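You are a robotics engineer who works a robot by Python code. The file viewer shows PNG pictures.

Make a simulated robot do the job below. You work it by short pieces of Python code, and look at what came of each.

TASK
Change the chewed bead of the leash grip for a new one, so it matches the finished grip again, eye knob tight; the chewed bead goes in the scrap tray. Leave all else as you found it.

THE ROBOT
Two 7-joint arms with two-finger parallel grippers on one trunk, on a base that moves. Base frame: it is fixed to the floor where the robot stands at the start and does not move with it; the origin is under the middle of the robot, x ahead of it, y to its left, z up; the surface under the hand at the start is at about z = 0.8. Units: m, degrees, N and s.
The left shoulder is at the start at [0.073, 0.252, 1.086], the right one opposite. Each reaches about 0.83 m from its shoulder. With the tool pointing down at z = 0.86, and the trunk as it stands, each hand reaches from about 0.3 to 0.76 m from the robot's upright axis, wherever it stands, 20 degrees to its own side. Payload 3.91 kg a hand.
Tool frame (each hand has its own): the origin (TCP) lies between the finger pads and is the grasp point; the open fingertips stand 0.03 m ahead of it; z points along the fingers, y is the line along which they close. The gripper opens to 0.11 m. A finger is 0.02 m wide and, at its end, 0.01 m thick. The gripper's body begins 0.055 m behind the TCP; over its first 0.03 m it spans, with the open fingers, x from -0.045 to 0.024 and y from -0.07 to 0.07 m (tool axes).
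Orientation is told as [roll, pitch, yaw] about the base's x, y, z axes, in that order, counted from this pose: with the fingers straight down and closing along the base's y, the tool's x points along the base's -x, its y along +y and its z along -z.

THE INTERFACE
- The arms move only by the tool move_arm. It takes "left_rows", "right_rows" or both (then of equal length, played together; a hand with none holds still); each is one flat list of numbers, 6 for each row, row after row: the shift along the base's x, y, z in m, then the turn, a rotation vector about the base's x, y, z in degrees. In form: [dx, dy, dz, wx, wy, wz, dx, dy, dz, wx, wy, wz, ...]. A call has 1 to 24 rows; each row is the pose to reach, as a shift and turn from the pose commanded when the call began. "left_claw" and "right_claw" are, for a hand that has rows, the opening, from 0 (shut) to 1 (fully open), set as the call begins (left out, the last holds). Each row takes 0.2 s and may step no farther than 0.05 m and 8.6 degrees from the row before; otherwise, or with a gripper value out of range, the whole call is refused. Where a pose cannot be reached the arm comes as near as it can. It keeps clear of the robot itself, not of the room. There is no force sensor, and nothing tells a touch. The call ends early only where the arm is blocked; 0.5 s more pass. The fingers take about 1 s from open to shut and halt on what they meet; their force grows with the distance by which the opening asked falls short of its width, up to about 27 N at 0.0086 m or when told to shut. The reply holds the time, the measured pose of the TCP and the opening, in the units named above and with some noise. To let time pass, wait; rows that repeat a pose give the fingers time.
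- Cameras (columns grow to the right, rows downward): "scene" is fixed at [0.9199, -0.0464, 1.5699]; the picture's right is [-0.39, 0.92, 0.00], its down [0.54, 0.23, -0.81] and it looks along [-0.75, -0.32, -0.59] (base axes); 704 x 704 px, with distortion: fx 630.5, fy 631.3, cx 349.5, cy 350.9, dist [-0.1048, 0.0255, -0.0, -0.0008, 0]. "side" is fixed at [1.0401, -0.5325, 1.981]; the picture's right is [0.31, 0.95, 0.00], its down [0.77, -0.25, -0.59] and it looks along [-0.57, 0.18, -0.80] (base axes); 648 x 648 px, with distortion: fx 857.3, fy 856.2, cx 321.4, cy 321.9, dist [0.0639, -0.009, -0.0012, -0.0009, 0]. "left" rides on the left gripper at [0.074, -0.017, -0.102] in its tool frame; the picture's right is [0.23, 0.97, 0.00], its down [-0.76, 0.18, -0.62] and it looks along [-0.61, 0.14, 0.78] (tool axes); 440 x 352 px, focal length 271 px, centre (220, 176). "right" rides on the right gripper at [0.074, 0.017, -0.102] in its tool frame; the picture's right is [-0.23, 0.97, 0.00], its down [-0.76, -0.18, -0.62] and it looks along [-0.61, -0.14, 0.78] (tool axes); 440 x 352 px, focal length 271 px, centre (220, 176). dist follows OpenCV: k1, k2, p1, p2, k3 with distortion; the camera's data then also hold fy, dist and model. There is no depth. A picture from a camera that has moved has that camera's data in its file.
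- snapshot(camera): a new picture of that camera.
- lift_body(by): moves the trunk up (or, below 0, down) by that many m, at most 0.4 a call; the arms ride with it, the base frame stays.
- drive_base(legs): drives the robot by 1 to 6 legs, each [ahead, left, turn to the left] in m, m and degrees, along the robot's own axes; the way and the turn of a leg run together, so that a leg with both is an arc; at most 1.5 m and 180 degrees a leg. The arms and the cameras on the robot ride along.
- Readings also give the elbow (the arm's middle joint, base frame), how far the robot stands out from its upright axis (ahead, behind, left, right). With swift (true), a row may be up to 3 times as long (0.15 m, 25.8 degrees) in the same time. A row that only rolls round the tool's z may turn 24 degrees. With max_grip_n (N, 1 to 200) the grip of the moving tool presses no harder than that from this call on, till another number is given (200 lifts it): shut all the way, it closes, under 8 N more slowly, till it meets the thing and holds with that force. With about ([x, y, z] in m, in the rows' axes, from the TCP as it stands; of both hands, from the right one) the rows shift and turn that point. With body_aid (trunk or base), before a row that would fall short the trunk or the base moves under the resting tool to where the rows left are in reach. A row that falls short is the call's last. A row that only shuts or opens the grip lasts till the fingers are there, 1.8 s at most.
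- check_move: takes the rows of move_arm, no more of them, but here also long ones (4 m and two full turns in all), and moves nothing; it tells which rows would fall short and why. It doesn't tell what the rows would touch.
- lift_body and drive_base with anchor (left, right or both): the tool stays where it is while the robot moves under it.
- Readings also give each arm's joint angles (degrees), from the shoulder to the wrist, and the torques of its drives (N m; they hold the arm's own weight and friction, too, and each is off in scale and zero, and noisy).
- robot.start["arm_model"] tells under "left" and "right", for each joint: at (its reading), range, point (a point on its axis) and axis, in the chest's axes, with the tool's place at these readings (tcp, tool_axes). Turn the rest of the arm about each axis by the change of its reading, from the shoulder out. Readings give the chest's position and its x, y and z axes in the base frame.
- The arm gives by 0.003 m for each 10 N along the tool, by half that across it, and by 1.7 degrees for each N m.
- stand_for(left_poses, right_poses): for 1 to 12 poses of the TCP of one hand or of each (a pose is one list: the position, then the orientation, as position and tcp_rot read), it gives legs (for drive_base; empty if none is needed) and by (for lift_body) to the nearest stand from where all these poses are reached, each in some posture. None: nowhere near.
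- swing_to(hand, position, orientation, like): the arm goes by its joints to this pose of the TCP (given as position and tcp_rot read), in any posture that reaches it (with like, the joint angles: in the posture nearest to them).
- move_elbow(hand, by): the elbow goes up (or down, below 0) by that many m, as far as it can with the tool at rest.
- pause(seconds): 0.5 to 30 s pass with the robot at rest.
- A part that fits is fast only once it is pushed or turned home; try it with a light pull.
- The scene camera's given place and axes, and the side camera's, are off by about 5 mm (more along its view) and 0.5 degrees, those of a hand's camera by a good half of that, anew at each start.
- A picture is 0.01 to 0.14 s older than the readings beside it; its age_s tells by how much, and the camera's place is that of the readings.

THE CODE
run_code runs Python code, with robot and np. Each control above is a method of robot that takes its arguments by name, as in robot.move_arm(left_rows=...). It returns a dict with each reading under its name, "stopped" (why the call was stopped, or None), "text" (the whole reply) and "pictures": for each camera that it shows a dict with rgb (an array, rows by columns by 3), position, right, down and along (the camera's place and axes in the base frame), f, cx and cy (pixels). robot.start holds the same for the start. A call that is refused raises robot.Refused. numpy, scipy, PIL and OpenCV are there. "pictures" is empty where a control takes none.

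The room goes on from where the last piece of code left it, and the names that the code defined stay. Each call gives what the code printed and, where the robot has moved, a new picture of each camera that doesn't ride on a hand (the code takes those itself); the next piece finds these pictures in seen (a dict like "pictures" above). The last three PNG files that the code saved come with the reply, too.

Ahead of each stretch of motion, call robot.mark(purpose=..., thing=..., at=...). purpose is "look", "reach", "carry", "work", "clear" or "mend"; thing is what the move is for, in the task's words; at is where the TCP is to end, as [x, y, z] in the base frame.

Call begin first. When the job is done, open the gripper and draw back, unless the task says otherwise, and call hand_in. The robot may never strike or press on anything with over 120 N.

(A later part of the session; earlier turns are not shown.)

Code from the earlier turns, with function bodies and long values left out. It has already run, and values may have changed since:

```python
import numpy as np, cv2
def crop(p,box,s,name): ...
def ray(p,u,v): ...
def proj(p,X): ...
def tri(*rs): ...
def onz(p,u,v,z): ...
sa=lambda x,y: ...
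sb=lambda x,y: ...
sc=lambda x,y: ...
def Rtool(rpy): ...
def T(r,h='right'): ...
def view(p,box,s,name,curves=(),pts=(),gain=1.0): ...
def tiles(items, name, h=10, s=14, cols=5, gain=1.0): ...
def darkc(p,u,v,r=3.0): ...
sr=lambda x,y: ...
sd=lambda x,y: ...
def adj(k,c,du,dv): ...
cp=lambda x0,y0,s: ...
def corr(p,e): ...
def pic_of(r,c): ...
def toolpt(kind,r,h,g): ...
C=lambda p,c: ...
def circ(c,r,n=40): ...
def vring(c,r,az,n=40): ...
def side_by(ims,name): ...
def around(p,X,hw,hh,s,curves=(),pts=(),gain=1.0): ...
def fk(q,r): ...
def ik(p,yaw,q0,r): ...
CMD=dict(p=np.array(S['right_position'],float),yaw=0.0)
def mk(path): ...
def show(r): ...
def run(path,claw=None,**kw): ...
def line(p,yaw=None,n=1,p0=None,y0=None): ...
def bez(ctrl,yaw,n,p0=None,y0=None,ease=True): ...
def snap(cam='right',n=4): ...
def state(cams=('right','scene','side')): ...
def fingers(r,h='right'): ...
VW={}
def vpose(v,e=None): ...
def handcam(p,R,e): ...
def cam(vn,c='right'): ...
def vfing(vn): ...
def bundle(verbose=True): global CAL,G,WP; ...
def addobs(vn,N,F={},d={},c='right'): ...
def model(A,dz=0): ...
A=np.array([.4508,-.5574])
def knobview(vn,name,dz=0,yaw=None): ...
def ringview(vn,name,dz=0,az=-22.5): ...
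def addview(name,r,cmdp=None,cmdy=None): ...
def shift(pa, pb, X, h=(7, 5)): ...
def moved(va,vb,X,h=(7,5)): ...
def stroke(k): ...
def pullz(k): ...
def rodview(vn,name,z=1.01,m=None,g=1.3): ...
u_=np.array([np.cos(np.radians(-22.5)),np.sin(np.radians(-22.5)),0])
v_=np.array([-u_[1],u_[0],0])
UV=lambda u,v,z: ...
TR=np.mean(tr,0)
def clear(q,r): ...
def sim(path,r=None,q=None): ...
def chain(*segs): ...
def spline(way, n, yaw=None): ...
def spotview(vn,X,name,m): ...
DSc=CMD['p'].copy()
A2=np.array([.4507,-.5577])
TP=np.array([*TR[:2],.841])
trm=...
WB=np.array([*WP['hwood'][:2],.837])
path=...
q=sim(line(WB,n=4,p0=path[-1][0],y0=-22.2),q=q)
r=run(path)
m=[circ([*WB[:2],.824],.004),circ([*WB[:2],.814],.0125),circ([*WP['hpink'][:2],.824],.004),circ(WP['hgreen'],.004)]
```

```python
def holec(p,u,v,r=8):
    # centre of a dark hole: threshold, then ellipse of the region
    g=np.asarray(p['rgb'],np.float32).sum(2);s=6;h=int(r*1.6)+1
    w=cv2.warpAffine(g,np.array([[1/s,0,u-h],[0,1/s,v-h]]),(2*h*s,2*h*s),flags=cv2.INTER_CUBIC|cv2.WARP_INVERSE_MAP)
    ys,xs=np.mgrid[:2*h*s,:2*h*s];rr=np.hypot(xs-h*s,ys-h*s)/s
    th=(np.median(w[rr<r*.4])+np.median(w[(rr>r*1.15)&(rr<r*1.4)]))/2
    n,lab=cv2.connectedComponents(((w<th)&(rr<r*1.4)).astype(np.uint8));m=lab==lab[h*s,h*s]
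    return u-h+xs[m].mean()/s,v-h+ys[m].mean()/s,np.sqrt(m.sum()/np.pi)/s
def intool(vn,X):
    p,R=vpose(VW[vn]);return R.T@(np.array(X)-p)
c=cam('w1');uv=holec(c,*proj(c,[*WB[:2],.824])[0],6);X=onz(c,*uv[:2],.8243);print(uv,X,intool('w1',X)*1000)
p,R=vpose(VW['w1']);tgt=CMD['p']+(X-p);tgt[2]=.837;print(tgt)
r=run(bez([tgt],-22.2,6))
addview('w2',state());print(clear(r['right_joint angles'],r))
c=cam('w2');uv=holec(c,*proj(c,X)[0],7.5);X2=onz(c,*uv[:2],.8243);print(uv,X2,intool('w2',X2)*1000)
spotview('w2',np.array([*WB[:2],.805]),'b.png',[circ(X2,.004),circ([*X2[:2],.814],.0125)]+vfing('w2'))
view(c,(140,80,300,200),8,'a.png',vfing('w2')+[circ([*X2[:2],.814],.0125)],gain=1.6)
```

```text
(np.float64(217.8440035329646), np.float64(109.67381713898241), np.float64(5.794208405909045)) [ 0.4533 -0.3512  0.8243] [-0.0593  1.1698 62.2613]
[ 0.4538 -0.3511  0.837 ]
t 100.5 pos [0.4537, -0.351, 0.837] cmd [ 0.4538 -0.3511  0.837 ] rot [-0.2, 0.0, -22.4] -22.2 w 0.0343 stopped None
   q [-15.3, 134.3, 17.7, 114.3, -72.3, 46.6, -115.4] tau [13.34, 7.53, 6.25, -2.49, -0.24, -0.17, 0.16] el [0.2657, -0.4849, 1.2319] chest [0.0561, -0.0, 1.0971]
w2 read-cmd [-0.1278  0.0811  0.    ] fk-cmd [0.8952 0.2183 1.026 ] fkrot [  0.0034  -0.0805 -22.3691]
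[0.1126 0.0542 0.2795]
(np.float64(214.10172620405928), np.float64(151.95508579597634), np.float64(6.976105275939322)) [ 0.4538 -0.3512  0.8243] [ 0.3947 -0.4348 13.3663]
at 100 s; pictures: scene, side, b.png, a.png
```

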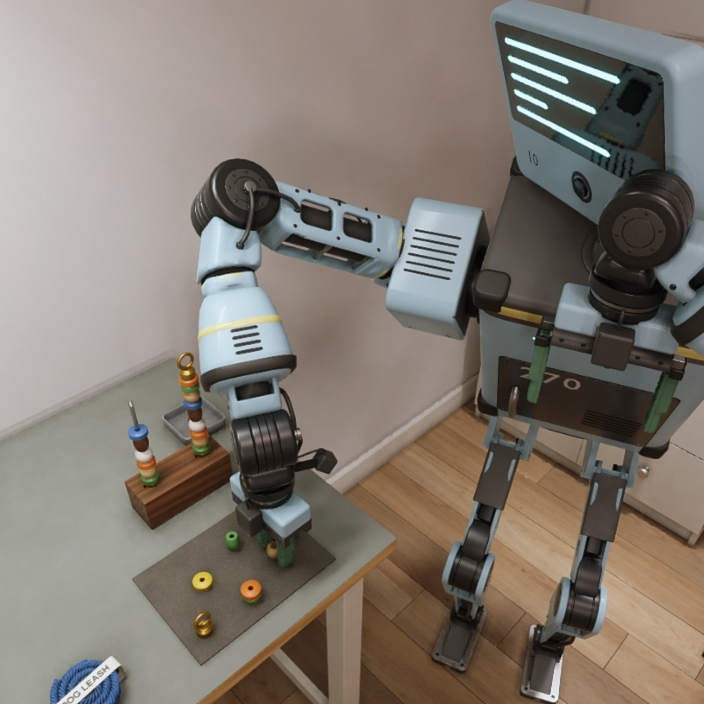

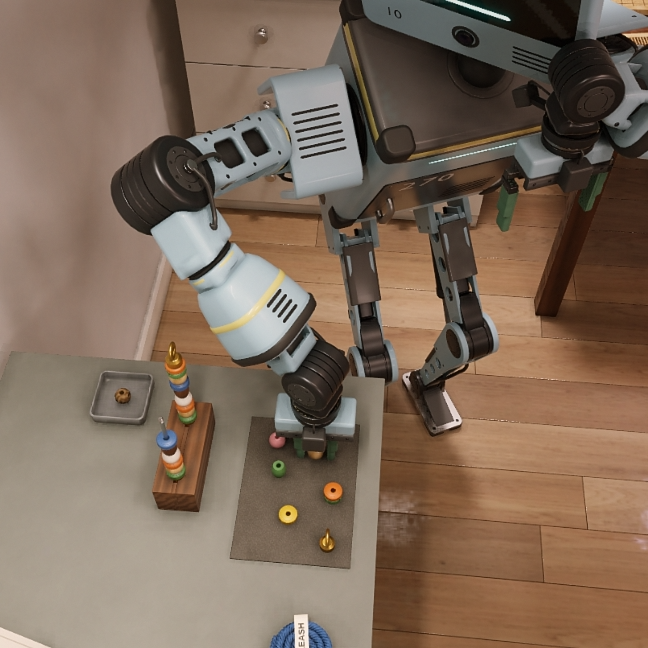

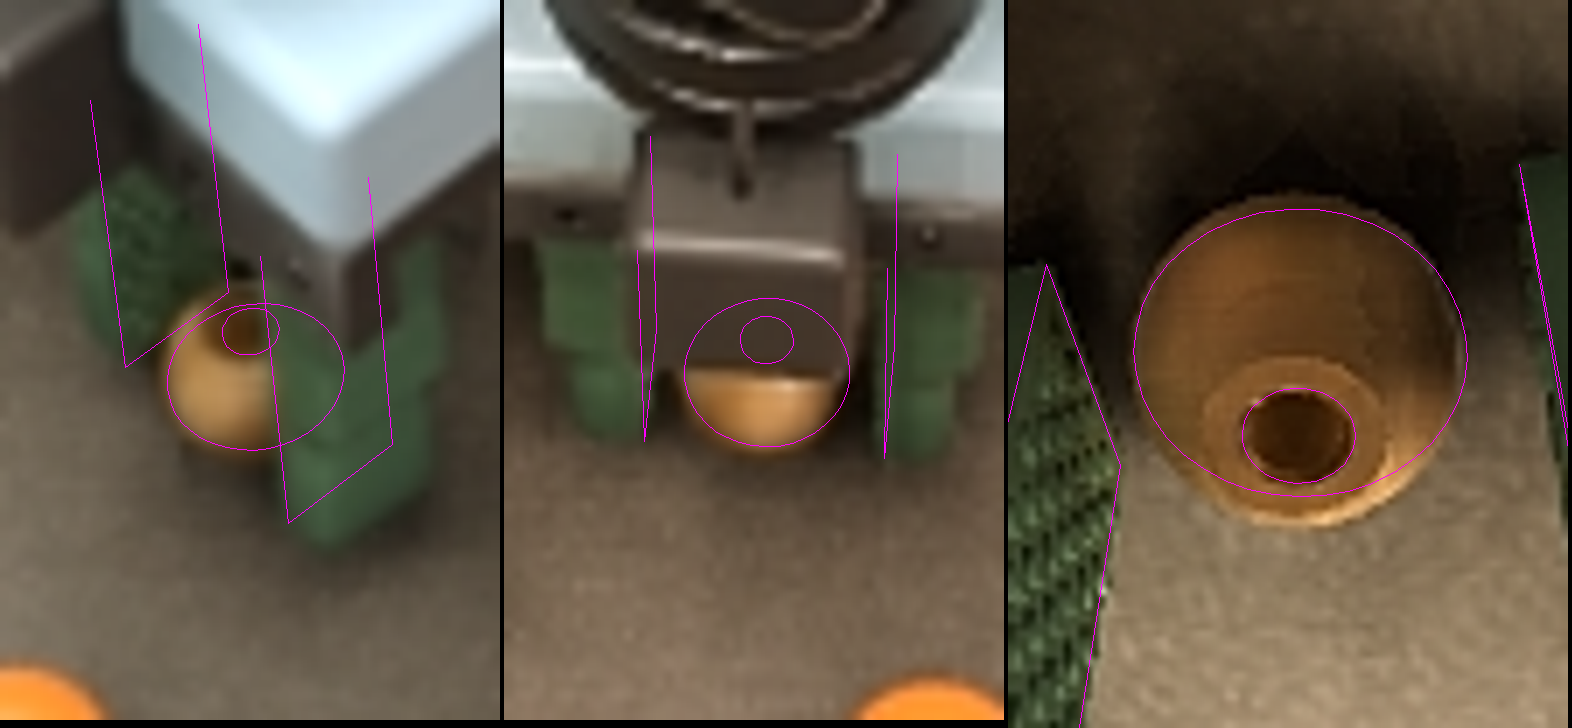

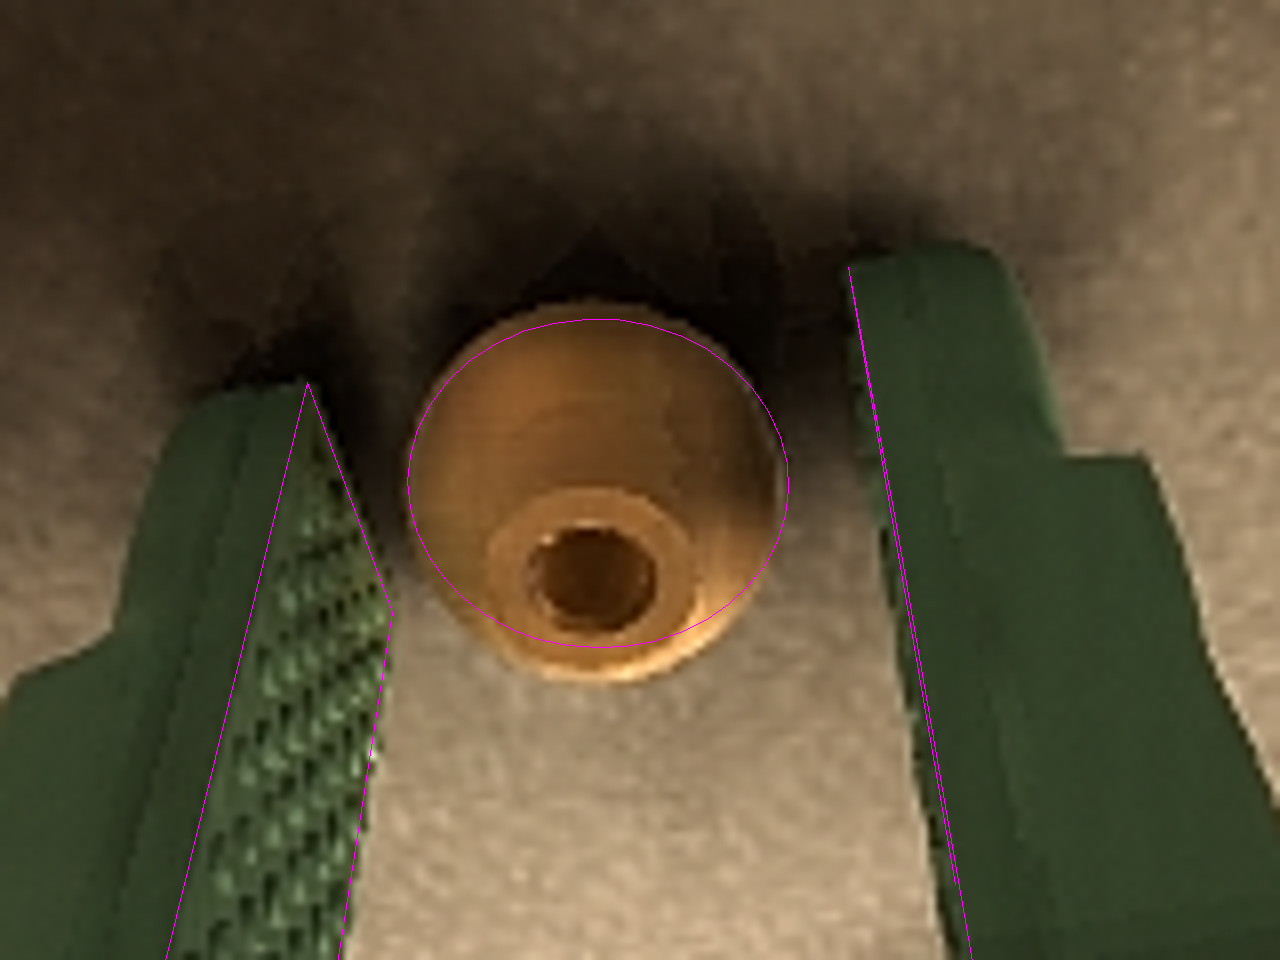

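```python
run(line(CMD['p']),claw=0,max_grip_n=18)
addview('w3',state(('right',)))
def heldhole(vn,zt,r=7.5,g=(0,0)):
    c=cam(vn);p,R=vpose(VW[vn]);uv=holec(c,*proj(c,p+R@np.array([*g,zt]))[0],r)
    o,d=ray(c,*uv[:2]);o=R.T@(o-p);d=R.T@d;X=o+d*(zt-o[2])/d[2];print(vn,np.round(uv,2),X*1000);return X
for vn,zt in[('w2',.0130),('w3',.0130),('e4',.0120),('e5',.0120),('d4',.010),('d5',.010)]: heldhole(vn,zt)
robot.mark(purpose='carry',thing='new bead: onto the rod',at=[*A2,1.0])
path=spline([WB+[0,0,.08],WB+[0,0,.25],UV(.61,-.27,1.13),[*A2,1.115],[*A2,1.085]],17)
print(np.array([[p@u_,p@v_,p[2]] for p,_ in path]).round(3).tolist())
q=sim(path)
r=run(path)
addview('w4',state());heldhole('w4',.013)
rodview('w4','b.png',z=1.02,m=[circ([*A2,1.018],.002),circ([*A2,.9655],.004)])
side_by([view(cam(v),(170,90,260,190),5,None,gain=1.5) for v in('w2','w3','w4')],'a.png')
```

```text
t 101.4 pos [0.4539, -0.351, 0.8369] cmd [ 0.4538 -0.3511  0.837 ] rot [-0.2, 0.0, -22.4] -22.2 w 0.0237 stopped None
   q [-15.4, 134.3, 17.7, 114.3, -72.4, 46.6, -115.4] tau [13.57, 6.73, 5.92, -2.32, -0.17, -0.12, 0.07] el [0.2657, -0.4849, 1.2319] chest [0.0561, -0.0, 1.0971]
w3 read-cmd [ 0.0722  0.0811 -0.1   ] fk-cmd [0.6223 0.04   0.3608] fkrot [ -0.0659  -0.0536 -22.3003]
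w2 [214.11 151.94   6.96] [ 0.6334 -0.3675 13.    ]
w3 [215.77 152.15   6.9 ] [ 0.3305  0.4056 13.    ]
e4 [215.6  153.42   6.48] [ 0.2647  0.3142 12.    ]
e5 [215.12 153.62   6.67] [ 0.2011  0.0557 12.    ]
d4 [215.49 155.83   6.32] [ 0.1995  0.2645 10.    ]
d5 [216.12 156.59   7.12] [-0.3042  0.4593 10.    ]
[[0.554, -0.151, 0.847], [0.554, -0.151, 0.863], [0.554, -0.151, 0.884], [0.554, -0.152, 0.91], [0.554, -0.153, 0.939], [0.555, -0.155, 0.972], [0.557, -0.16, 1.006], [0.561, -0.167, 1.04], [0.568, -0.182, 1.072], [0.579, -0.205, 1.097], [0.591, -0.233, 1.112], [0.603, -0.262, 1.118], [0.613, -0.29, 1.12], [0.621, -0.314, 1.116], [0.627, -0.332, 1.108], [0.629, -0.341, 1.095], [0.63, -0.343, 1.085]]
end [ 0.4507 -0.5577  1.085 ] q [  18.  125.    7.   83.  -55.   88. -160.] el [ 0.1441 -0.522   1.2706] err 0.0 min clear A,B,wall [0.102 0.057 0.198]
t 105.2 pos [0.4507, -0.559, 1.0847] cmd [ 0.4507 -0.5577  1.085 ] rot [-0.2, 0.0, -22.4] -22.2 w 0.0237 stopped None
   q [16.4, 120.2, 15.0, 82.3, -61.0, 92.5, -156.8] tau [9.96, 14.77, 7.91, -3.03, -0.11, -0.14, 0.08] el [0.1403, -0.5366, 1.2485] chest [0.0561, -0.0001, 1.0967]
w4 read-cmd [ 0.  -1.3 -0.3] fk-cmd [ 0.3235 -0.609   0.8411] fkrot [ -0.1018  -0.0115 -22.4457]
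w4 [215.91 151.59   6.77] [ 0.6364  0.5494 13.    ]
at 105 s; pictures: scene, side, b.png, a.png
```

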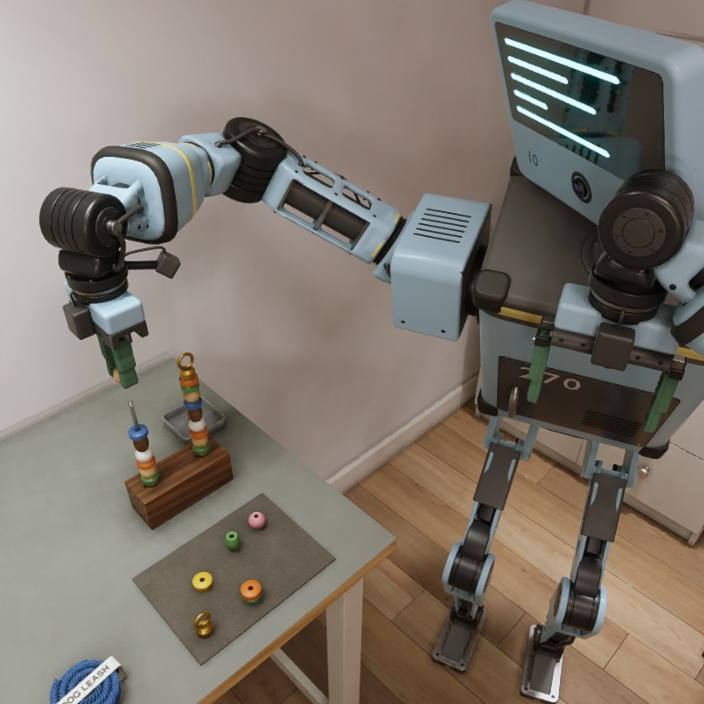

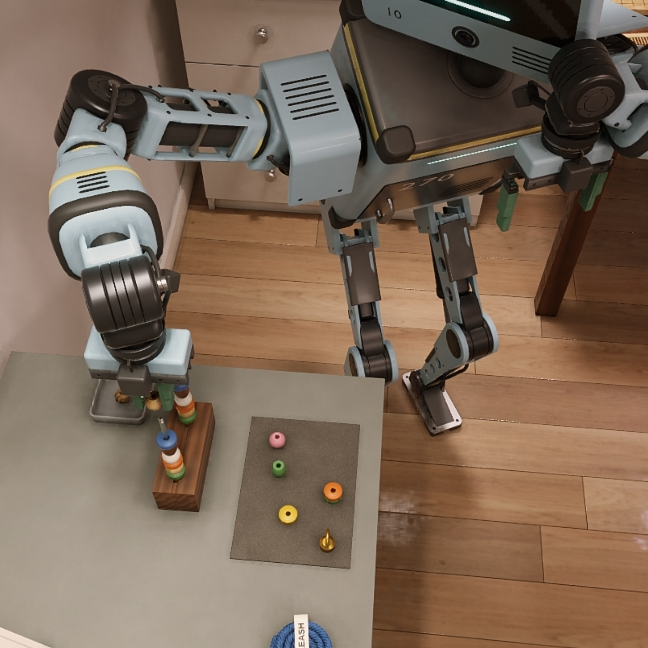

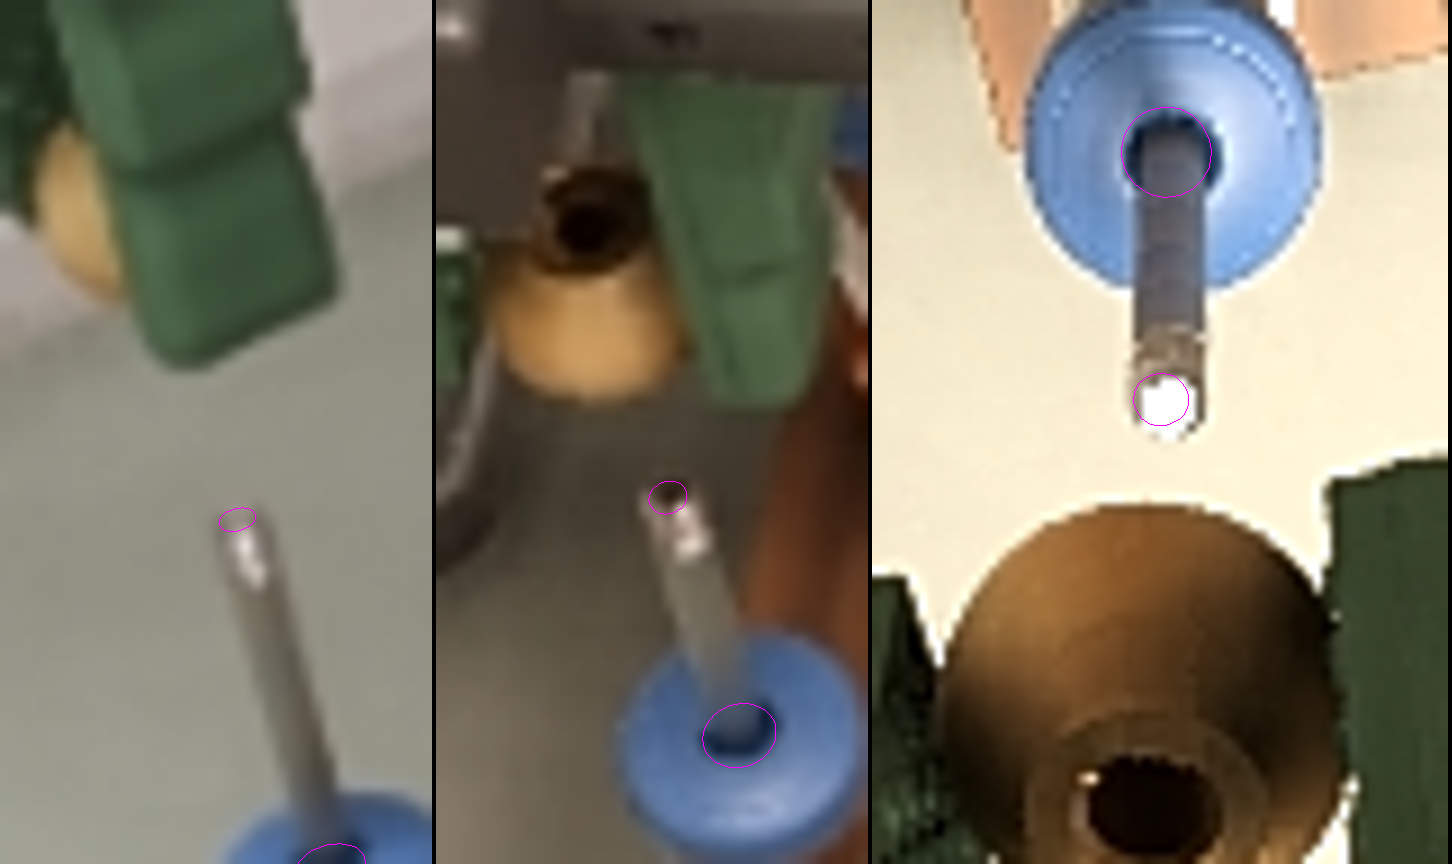

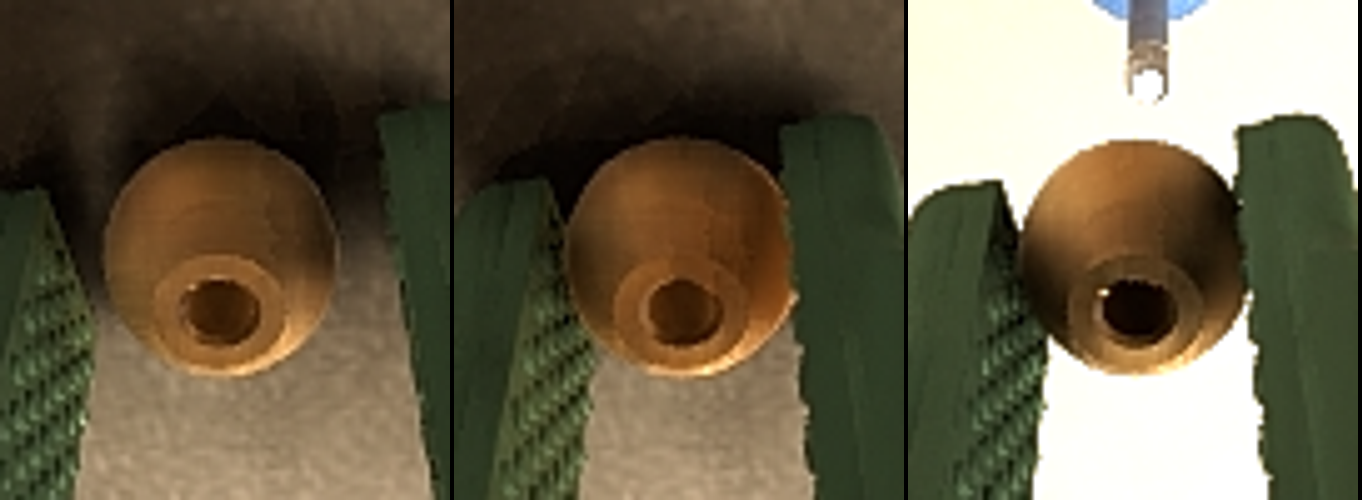

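```python
def brightc(p,u,v,r=5):
    g=np.asarray(p['rgb'],float).min(2)
    for _ in range(4):
        ys,xs=np.mgrid[int(v)-8:int(v)+9,int(u)-8:int(u)+9];m=(xs-u)**2+(ys-v)**2<=r*r
        w=g[ys,xs];ww=np.clip(w-(w[m].max()-35),0,None)*m
        u,v=(ww*xs).sum()/ww.sum(),(ww*ys).sum()/ww.sum()
    return u,v
def tip(vn,z=1.0185):
    c=cam(vn);uv=brightc(c,*proj(c,[*A2,z])[0],3.6);X=onz(c,*uv,z);print(vn,np.round(uv,2),X,intool(vn,X)*1000);return intool(vn,X)
for vn in('k2','d4','e4','w4'):tip(vn)
print(moved('e4','w4',np.array([*A2,1.065])+.018*v_,(7,9)))
print(moved('e4','w4',np.array([*A2,1.01]),(5,9)))
side_by([view(cam(v),(195,85,240,170),10,None,pts=[[*A2,1.0185]]) for v in('d4','e4','w4')],'a.png')
```

```text
k2 [215.96  98.38] [ 0.4507 -0.5573  1.0185] [-0.4879 -0.3638 82.2106]
d4 [216.03 107.65] [ 0.451  -0.5581  1.0185] [-0.2546 -0.107  66.3663]
e4 [216.74 107.92] [ 0.4501 -0.5571  1.0185] [-0.2791  0.3684 65.7693]
w4 [217.41 106.8 ] [ 0.4513 -0.5575  1.0185] [-0.1863  0.8321 67.0454]
(array([ 0.7 , -0.33,  0.9 ]), [[-0.85, -0.1], [-0.25, -0.1]])
(array([0.01, 0.01, 0.07]), [[-0.0, -0.05], [-0.0, -0.0]])
at 105 s; pictures: a.png
```

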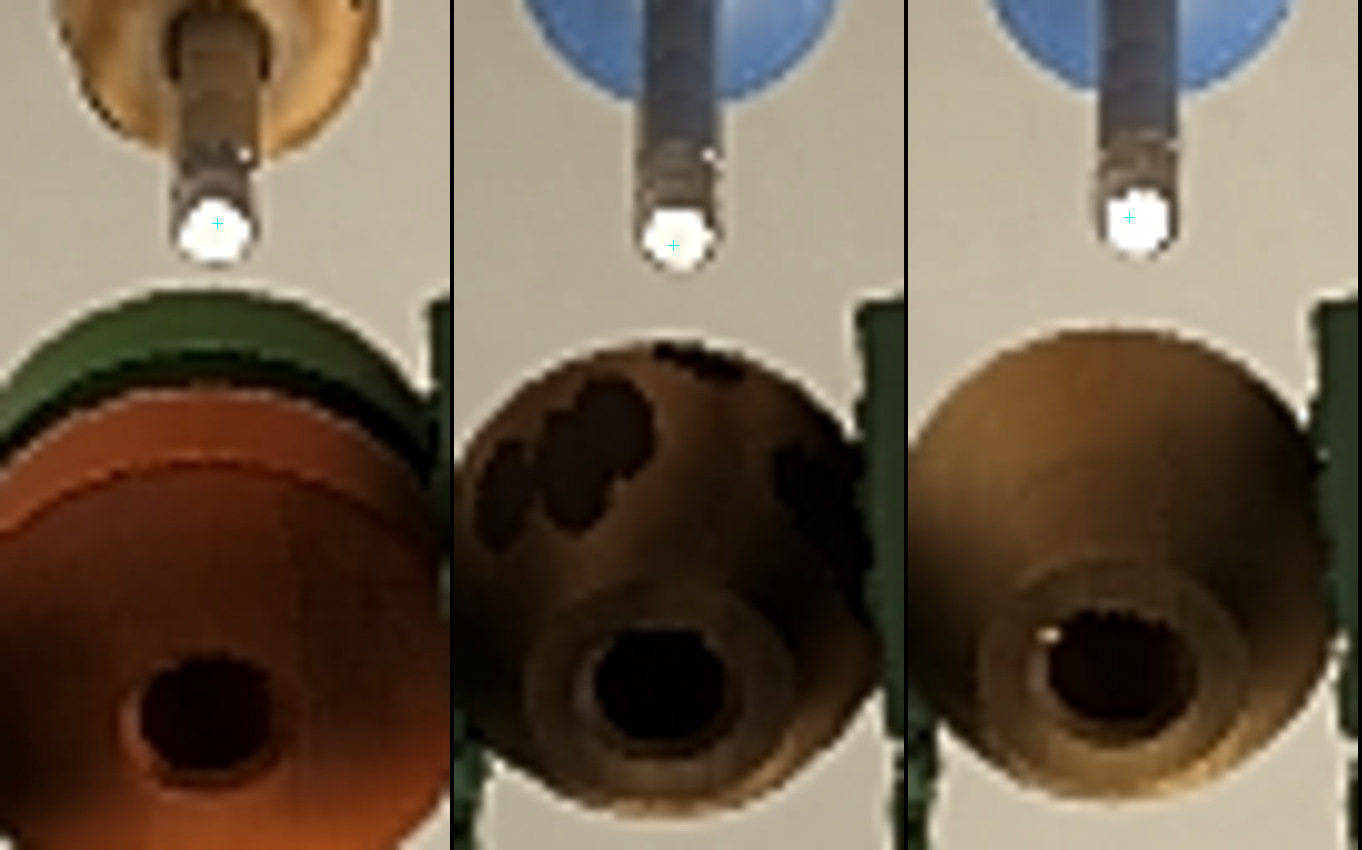

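```python
A3=(np.r_[A2,0]+.0003*u_+.0003*v_)[:2]
robot.mark(purpose='carry',thing='new bead: onto the rod',at=[*A3,1.0])
path=[(np.array([*A3,z]),-22.2) for z in(1.075,1.065,1.058,1.055,1.0525,1.050,1.047,1.044)]
r=run(path)
addview('w5',state());heldhole('w5',.013)
print(moved('w4','w5',np.array([*A,.957]),(10,7)))
rodview('w5','b.png',z=1.01)
```

```text
t 107.1 pos [0.4509, -0.5573, 1.0438] cmd [ 0.4511 -0.5575  1.044 ] rot [-0.2, 0.0, -22.4] -22.2 w 0.0237 stopped None
   q [15.6, 117.1, 13.1, 86.4, -63.8, 88.1, -154.9] tau [9.94, 14.83, 7.74, -2.87, -0.21, -0.16, 0.07] el [0.1451, -0.5449, 1.2288] chest [0.0562, -0.0, 1.0967]
w5 read-cmd [-0.192   0.2376 -0.2   ] fk-cmd [ 0.3536 -0.2185  0.5754] fkrot [ -0.045   -0.1    -22.3918]
w5 [215.8  152.22   6.58] [ 0.2845  0.4095 13.    ]
(array([ 0.09,  0.03, -0.11]), [[-0.0, 0.1], [0.05, 0.1]])
at 107 s; pictures: scene, side, b.png
```

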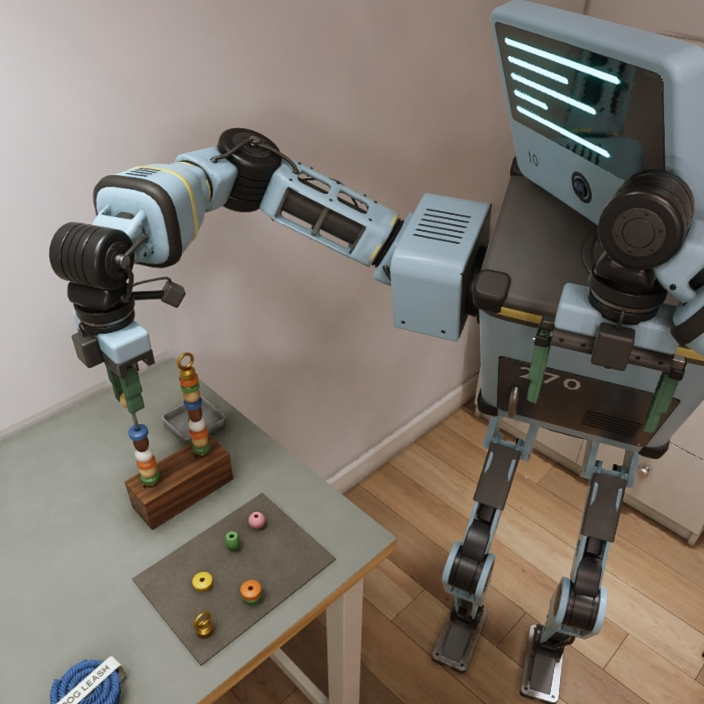

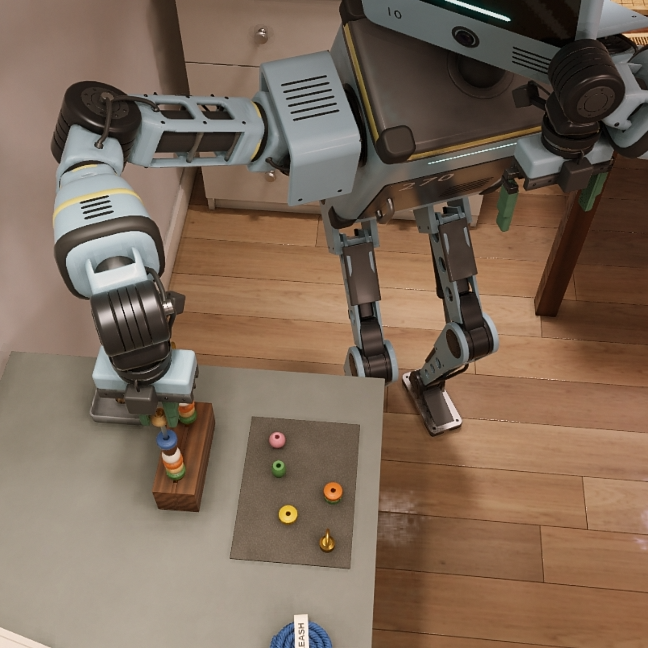

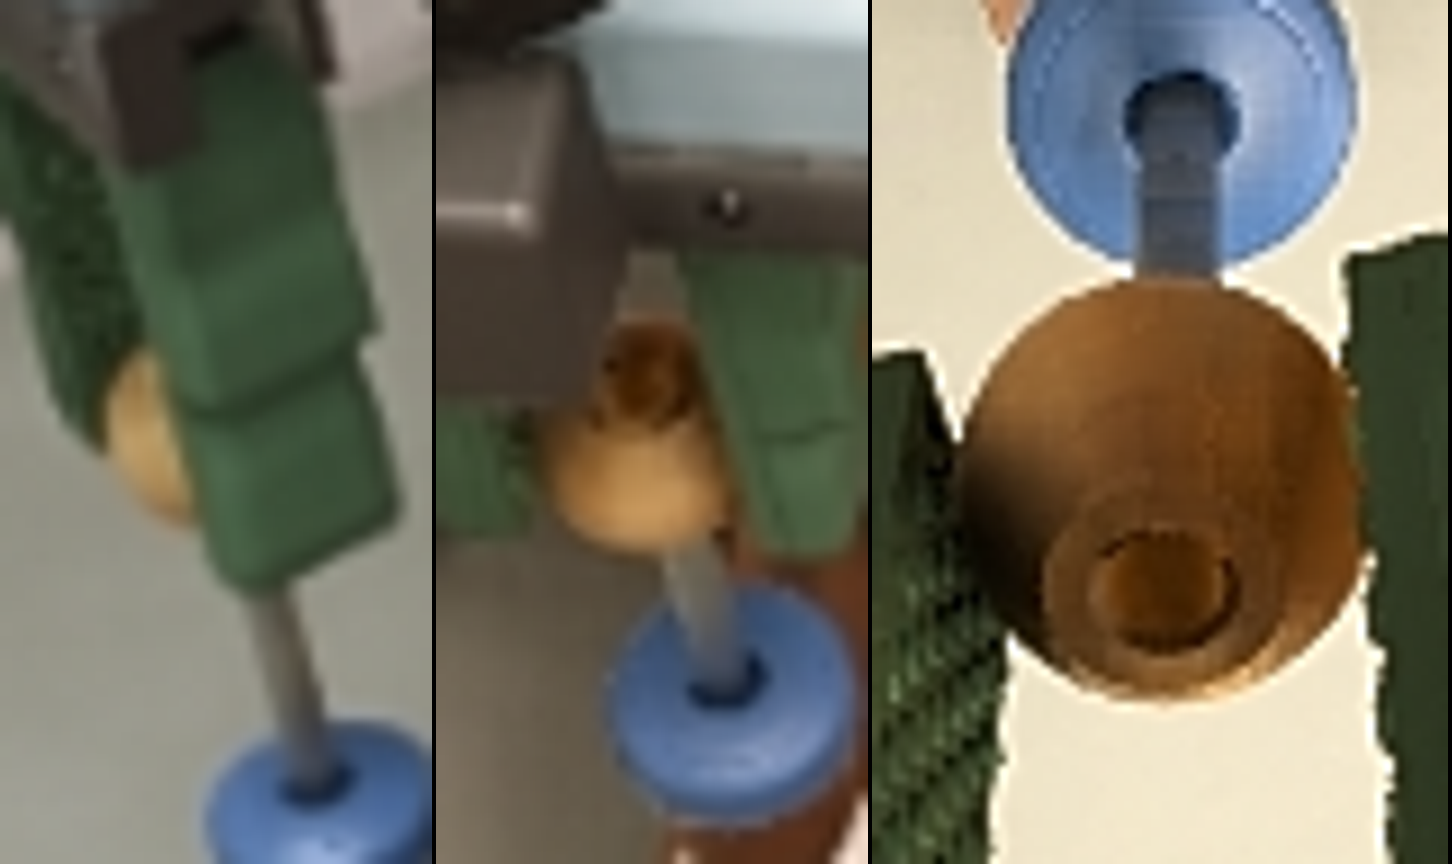

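```python
r=run(bez([[*A3,1.0003]],-22.2,7))
addview('w6',state());
robot.mark(purpose='clear',thing='new bead',at=[*A3,1.07])
run(line(CMD['p']),claw=0.38)
addview('w7',state())
side_by([view(cam(v),(170,90,260,200),5,None,gain=1.5) for v in('e1','w6','w7')],'a.png')
robot.mark(purpose='reach',thing='orange and green beads',at=DSc.tolist())
path=spline([[*A3,1.04],[*A3,1.07],[*A3,1.13],UV(.62,-.2,1.13),DSc+[0,0,.2],DSc+[0,0,.1],DSc+[0,0,.045]],20)
print(np.array([[p@u_,p@v_,p[2]] for p,_ in path]).round(3).tolist())
q=sim(path)
r=run(path)
addview('f1',state())
c=cam('f1');uv=holec(c,*proj(c,[*DSc[:2],.825])[0],6);X=onz(c,*uv[:2],.8247);print(uv,X,intool('f1',X)*1000)
spotview('f1',np.array([*DSc[:2],.805]),'b.png',[circ(X,.004),circ([*X[:2],.8056],.0135)]+vfing('f1'))
rodview('f1','c.png',z=.99) if False else side_by([around(cam('f1',c),[*A,.99],18,36,12) for c in('scene','side')],'c.png')
```

```text
t 108.8 pos [0.4508, -0.557, 0.9996] cmd [ 0.4511 -0.5575  1.0003] rot [-0.2, 0.0, -22.4] -22.2 w 0.0237 stopped None
   q [13.5, 114.4, 11.5, 89.5, -66.7, 83.4, -153.4] tau [9.62, 14.54, 7.17, -2.56, -0.26, -0.08, 0.09] el [0.1461, -0.5507, 1.2131] chest [0.0561, 0.0001, 1.0968]
w6 read-cmd [-0.292   0.5376 -0.7   ] fk-cmd [0.7445 0.0943 1.248 ] fkrot [ -0.1075  -0.1541 -22.284 ]
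t 109.4 pos [0.4516, -0.5577, 0.9994] cmd [ 0.4511 -0.5575  1.0003] rot [-0.2, 0.0, -22.4] -22.2 w 0.0414 stopped None
   q [13.5, 114.3, 11.4, 89.6, -66.7, 83.3, -153.3] tau [9.78, 15.89, 8.23, -3.1, -0.09, -0.09, 0.13] el [0.1456, -0.5515, 1.2145] chest [0.0562, -0.0, 1.0967]
w7 read-cmd [ 0.508  -0.1624 -0.9   ] fk-cmd [ 0.5399  0.1942 -0.21  ] fkrot [ -0.0254  -0.0809 -22.3632]
[[0.63, -0.342, 1.009], [0.63, -0.342, 1.024], [0.63, -0.342, 1.043], [0.63, -0.342, 1.065], [0.63, -0.341, 1.092], [0.629, -0.327, 1.116], [0.627, -0.297, 1.126], [0.625, -0.264, 1.126], [0.623, -0.23, 1.121], [0.621, -0.198, 1.108], [0.62, -0.17, 1.087], [0.62, -0.149, 1.06], [0.62, -0.135, 1.03], [0.62, -0.127, 1.0], [0.62, -0.123, 0.971], [0.62, -0.121, 0.945], [0.62, -0.12, 0.922], [0.62, -0.12, 0.903], [0.62, -0.12, 0.889], [0.62, -0.12, 0.88]]
end [ 0.5269 -0.3481  0.8798] q [ -20.  138.   28.   98.  -62.   56. -126.] el [ 0.2887 -0.465   1.2277] err 0.0 min clear A,B,wall [0.031 0.037 0.17 ]
t 113.9 pos [0.5263, -0.3475, 0.8804] cmd [ 0.5269 -0.3481  0.8798] rot [-0.2, -0.1, -22.4] -22.2 w 0.0414 stopped None
   q [-21.7, 136.2, 30.7, 98.4, -64.5, 58.4, -124.4] tau [16.11, 6.39, 6.46, -2.61, -0.18, -0.07, 0.07] el [0.2882, -0.4688, 1.2213] chest [0.056, 0.0001, 1.0976]
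f1 read-cmd [-0.5833  0.6293  0.6   ] fk-cmd [0.1738 0.744  0.2102] fkrot [ -0.0961  -0.051  -22.3838]
(np.float64(215.56438021121556), np.float64(116.05349631188399), np.float64(5.71507927320086)) [ 0.5274 -0.3484  0.8247] [-0.7116 -0.4075 55.238 ]
at 114 s; pictures: scene, side, a.png, b.png, c.png
```

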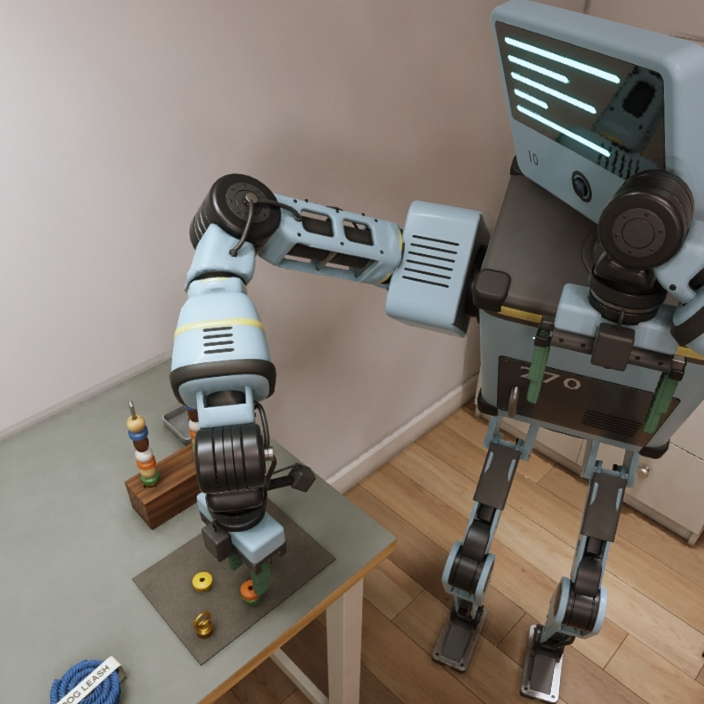

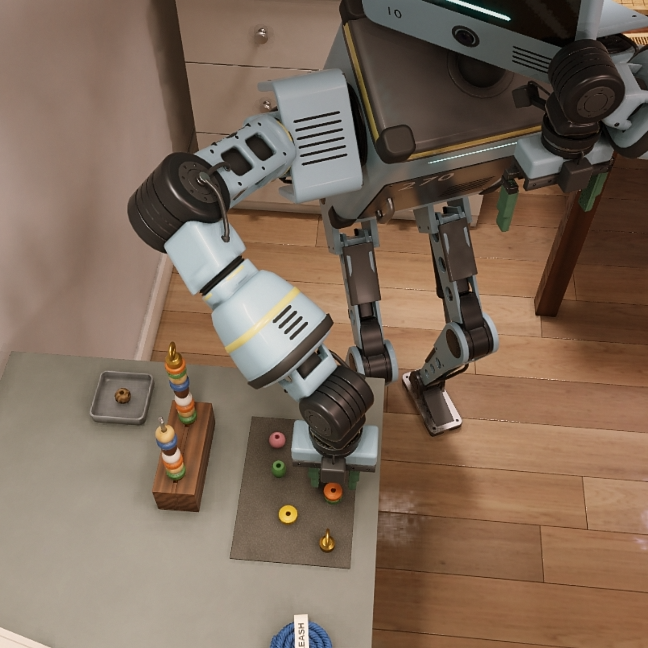

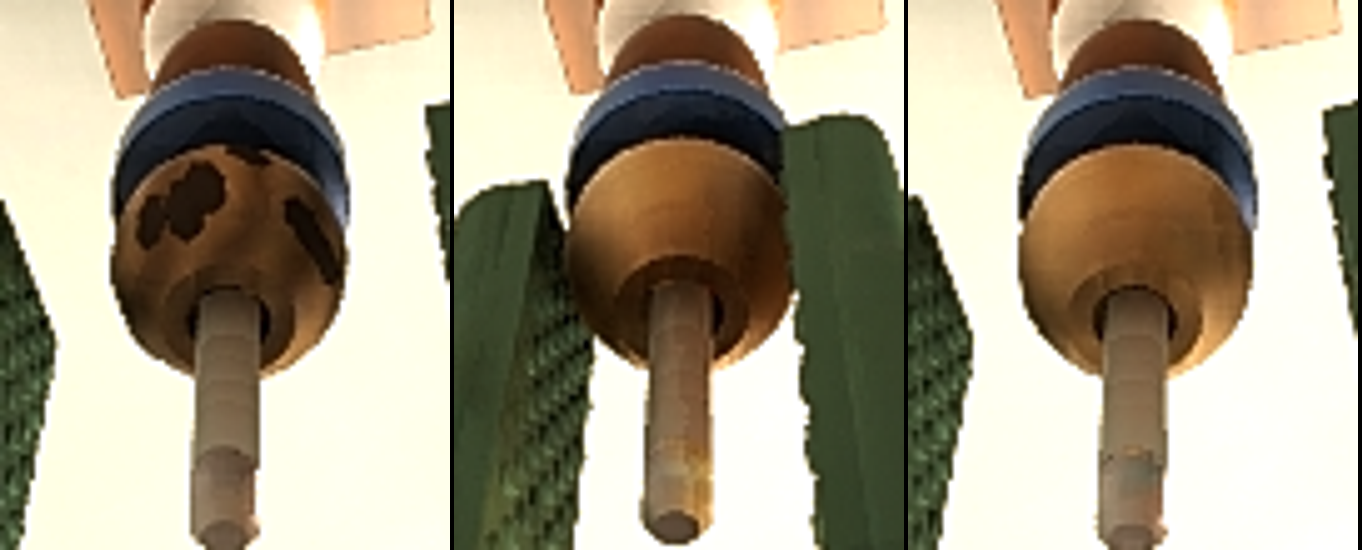

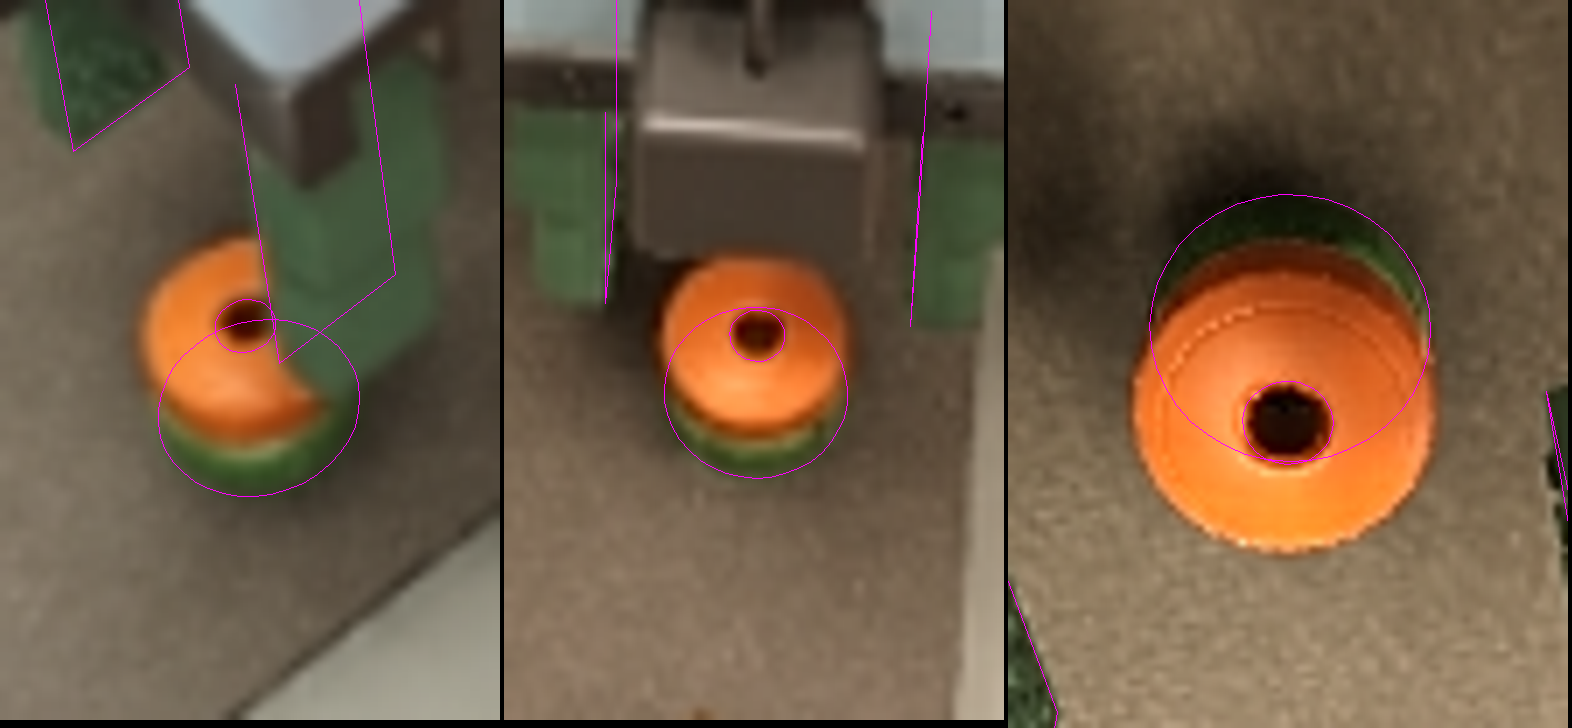

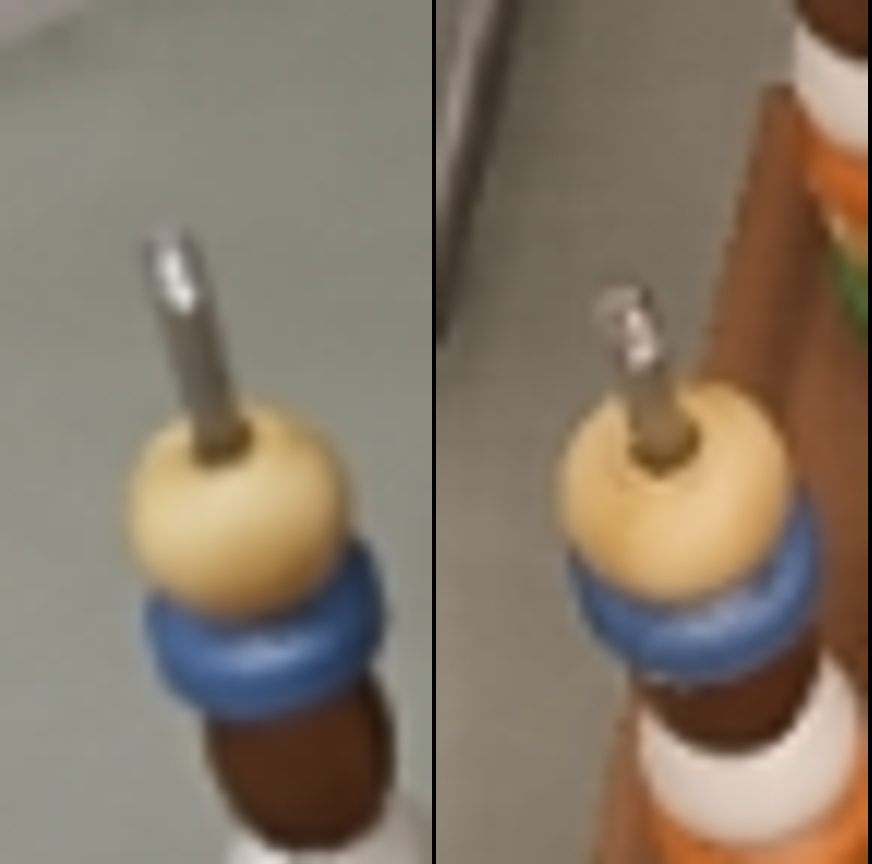

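```python
tgt=DSc+.0004*u_-.0005*v_
r=run(bez([tgt],-22.2,6))
addview('f2',state(('right',)));heldhole('f2',.010)
run(line(CMD['p']),claw=0,max_grip_n=27)
addview('f3',state(('right',)));heldhole('f3',.010)
side_by([view(cam(v),(170,90,260,200),5,None,gain=1.6) for v in('d5','f2','f3')],'a.png')
robot.mark(purpose='carry',thing='orange and green beads: onto the rod',at=[*A2,1.019])
path=spline([DSc+[0,0,.08],DSc+[0,0,.25],UV(.628,-.27,1.13),[*A2,1.115],[*A2,1.085]],17)
q=sim(path)
r=run(path)
addview('f4',state());heldhole('f4',.010);heldhole('d4',.010)
for vn in('d4','f4'):tip(vn)
side_by([view(cam(v),(185,85,250,180),9,None,gain=1.2) for v in('d4','f4')],'b.png')
```

```text
t 115.5 pos [0.5276, -0.3498, 0.8339] cmd [ 0.5271 -0.3487  0.8348] rot [-0.2, 0.0, -22.4] -22.2 w 0.0414 stopped None
   q [-27.3, 137.2, 29.8, 97.2, -66.8, 53.1, -123.6] tau [16.25, 5.15, 6.2, -2.48, -0.18, -0.26, 0.06] el [0.3023, -0.4663, 1.2004] chest [0.056, -0.0, 1.0976]
f2 read-cmd [ 0.5385 -1.0557 -0.9   ] fk-cmd [ 0.4783 -0.2434  0.27  ] fkrot [ -0.0847  -0.0484 -22.3336]
f2 [216.76 155.15   7.19] [ 0.4509  0.9564 10.    ]
t 116.0 pos [0.5275, -0.3499, 0.8337] cmd [ 0.5271 -0.3487  0.8348] rot [-0.2, -0.1, -22.4] -22.2 w 0.0257 stopped None
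   q [-27.3, 137.2, 29.8, 97.2, -66.8, 53.1, -123.6] tau [16.03, 5.17, 6.48, -3.21, -0.19, -0.12, 0.08] el [0.3023, -0.4663, 1.2004] chest [0.056, -0.0, 1.0976]
f3 read-cmd [ 0.4385 -1.1557 -1.1   ] fk-cmd [ 0.4798 -0.2434  0.216 ] fkrot [ -0.0866  -0.0439 -22.3336]
f3 [215.99 155.6    7.09] [ 0.2796  0.5351 10.    ]
end [ 0.4507 -0.5577  1.085 ] q [  15.  118.   19.   83.  -64.   95. -156.] el [ 0.1447 -0.5419  1.2374] err 0.0 min clear A,B,wall [0.102 0.061 0.18 ]
t 119.9 pos [0.4515, -0.5577, 1.0841] cmd [ 0.4507 -0.5577  1.085 ] rot [-0.2, 0.0, -22.3] -22.2 w 0.0256 stopped None
   q [12.4, 114.9, 25.5, 82.6, -67.2, 97.9, -154.0] tau [10.62, 14.68, 7.44, -2.99, -0.11, -0.09, 0.08] el [0.1484, -0.5463, 1.2219] chest [0.056, 0.0014, 1.0946]
f4 read-cmd [ 0.8  0.  -0.9] fk-cmd [-0.1954  2.0948 -1.5507] fkrot [ -0.0939   0.0181 -22.3666]
f4 [215.83 155.66   6.83] [ 0.2581  0.4491 10.    ]
d4 [215.49 155.83   6.32] [ 0.1995  0.2645 10.    ]
d4 [216.03 107.65] [ 0.451  -0.5581  1.0185] [-0.2546 -0.107  66.3663]
f4 [215.84 108.33] [ 0.4506 -0.5568  1.0185] [-0.3032 -0.2349 65.4924]
at 120 s; pictures: scene, side, a.png, b.png
```

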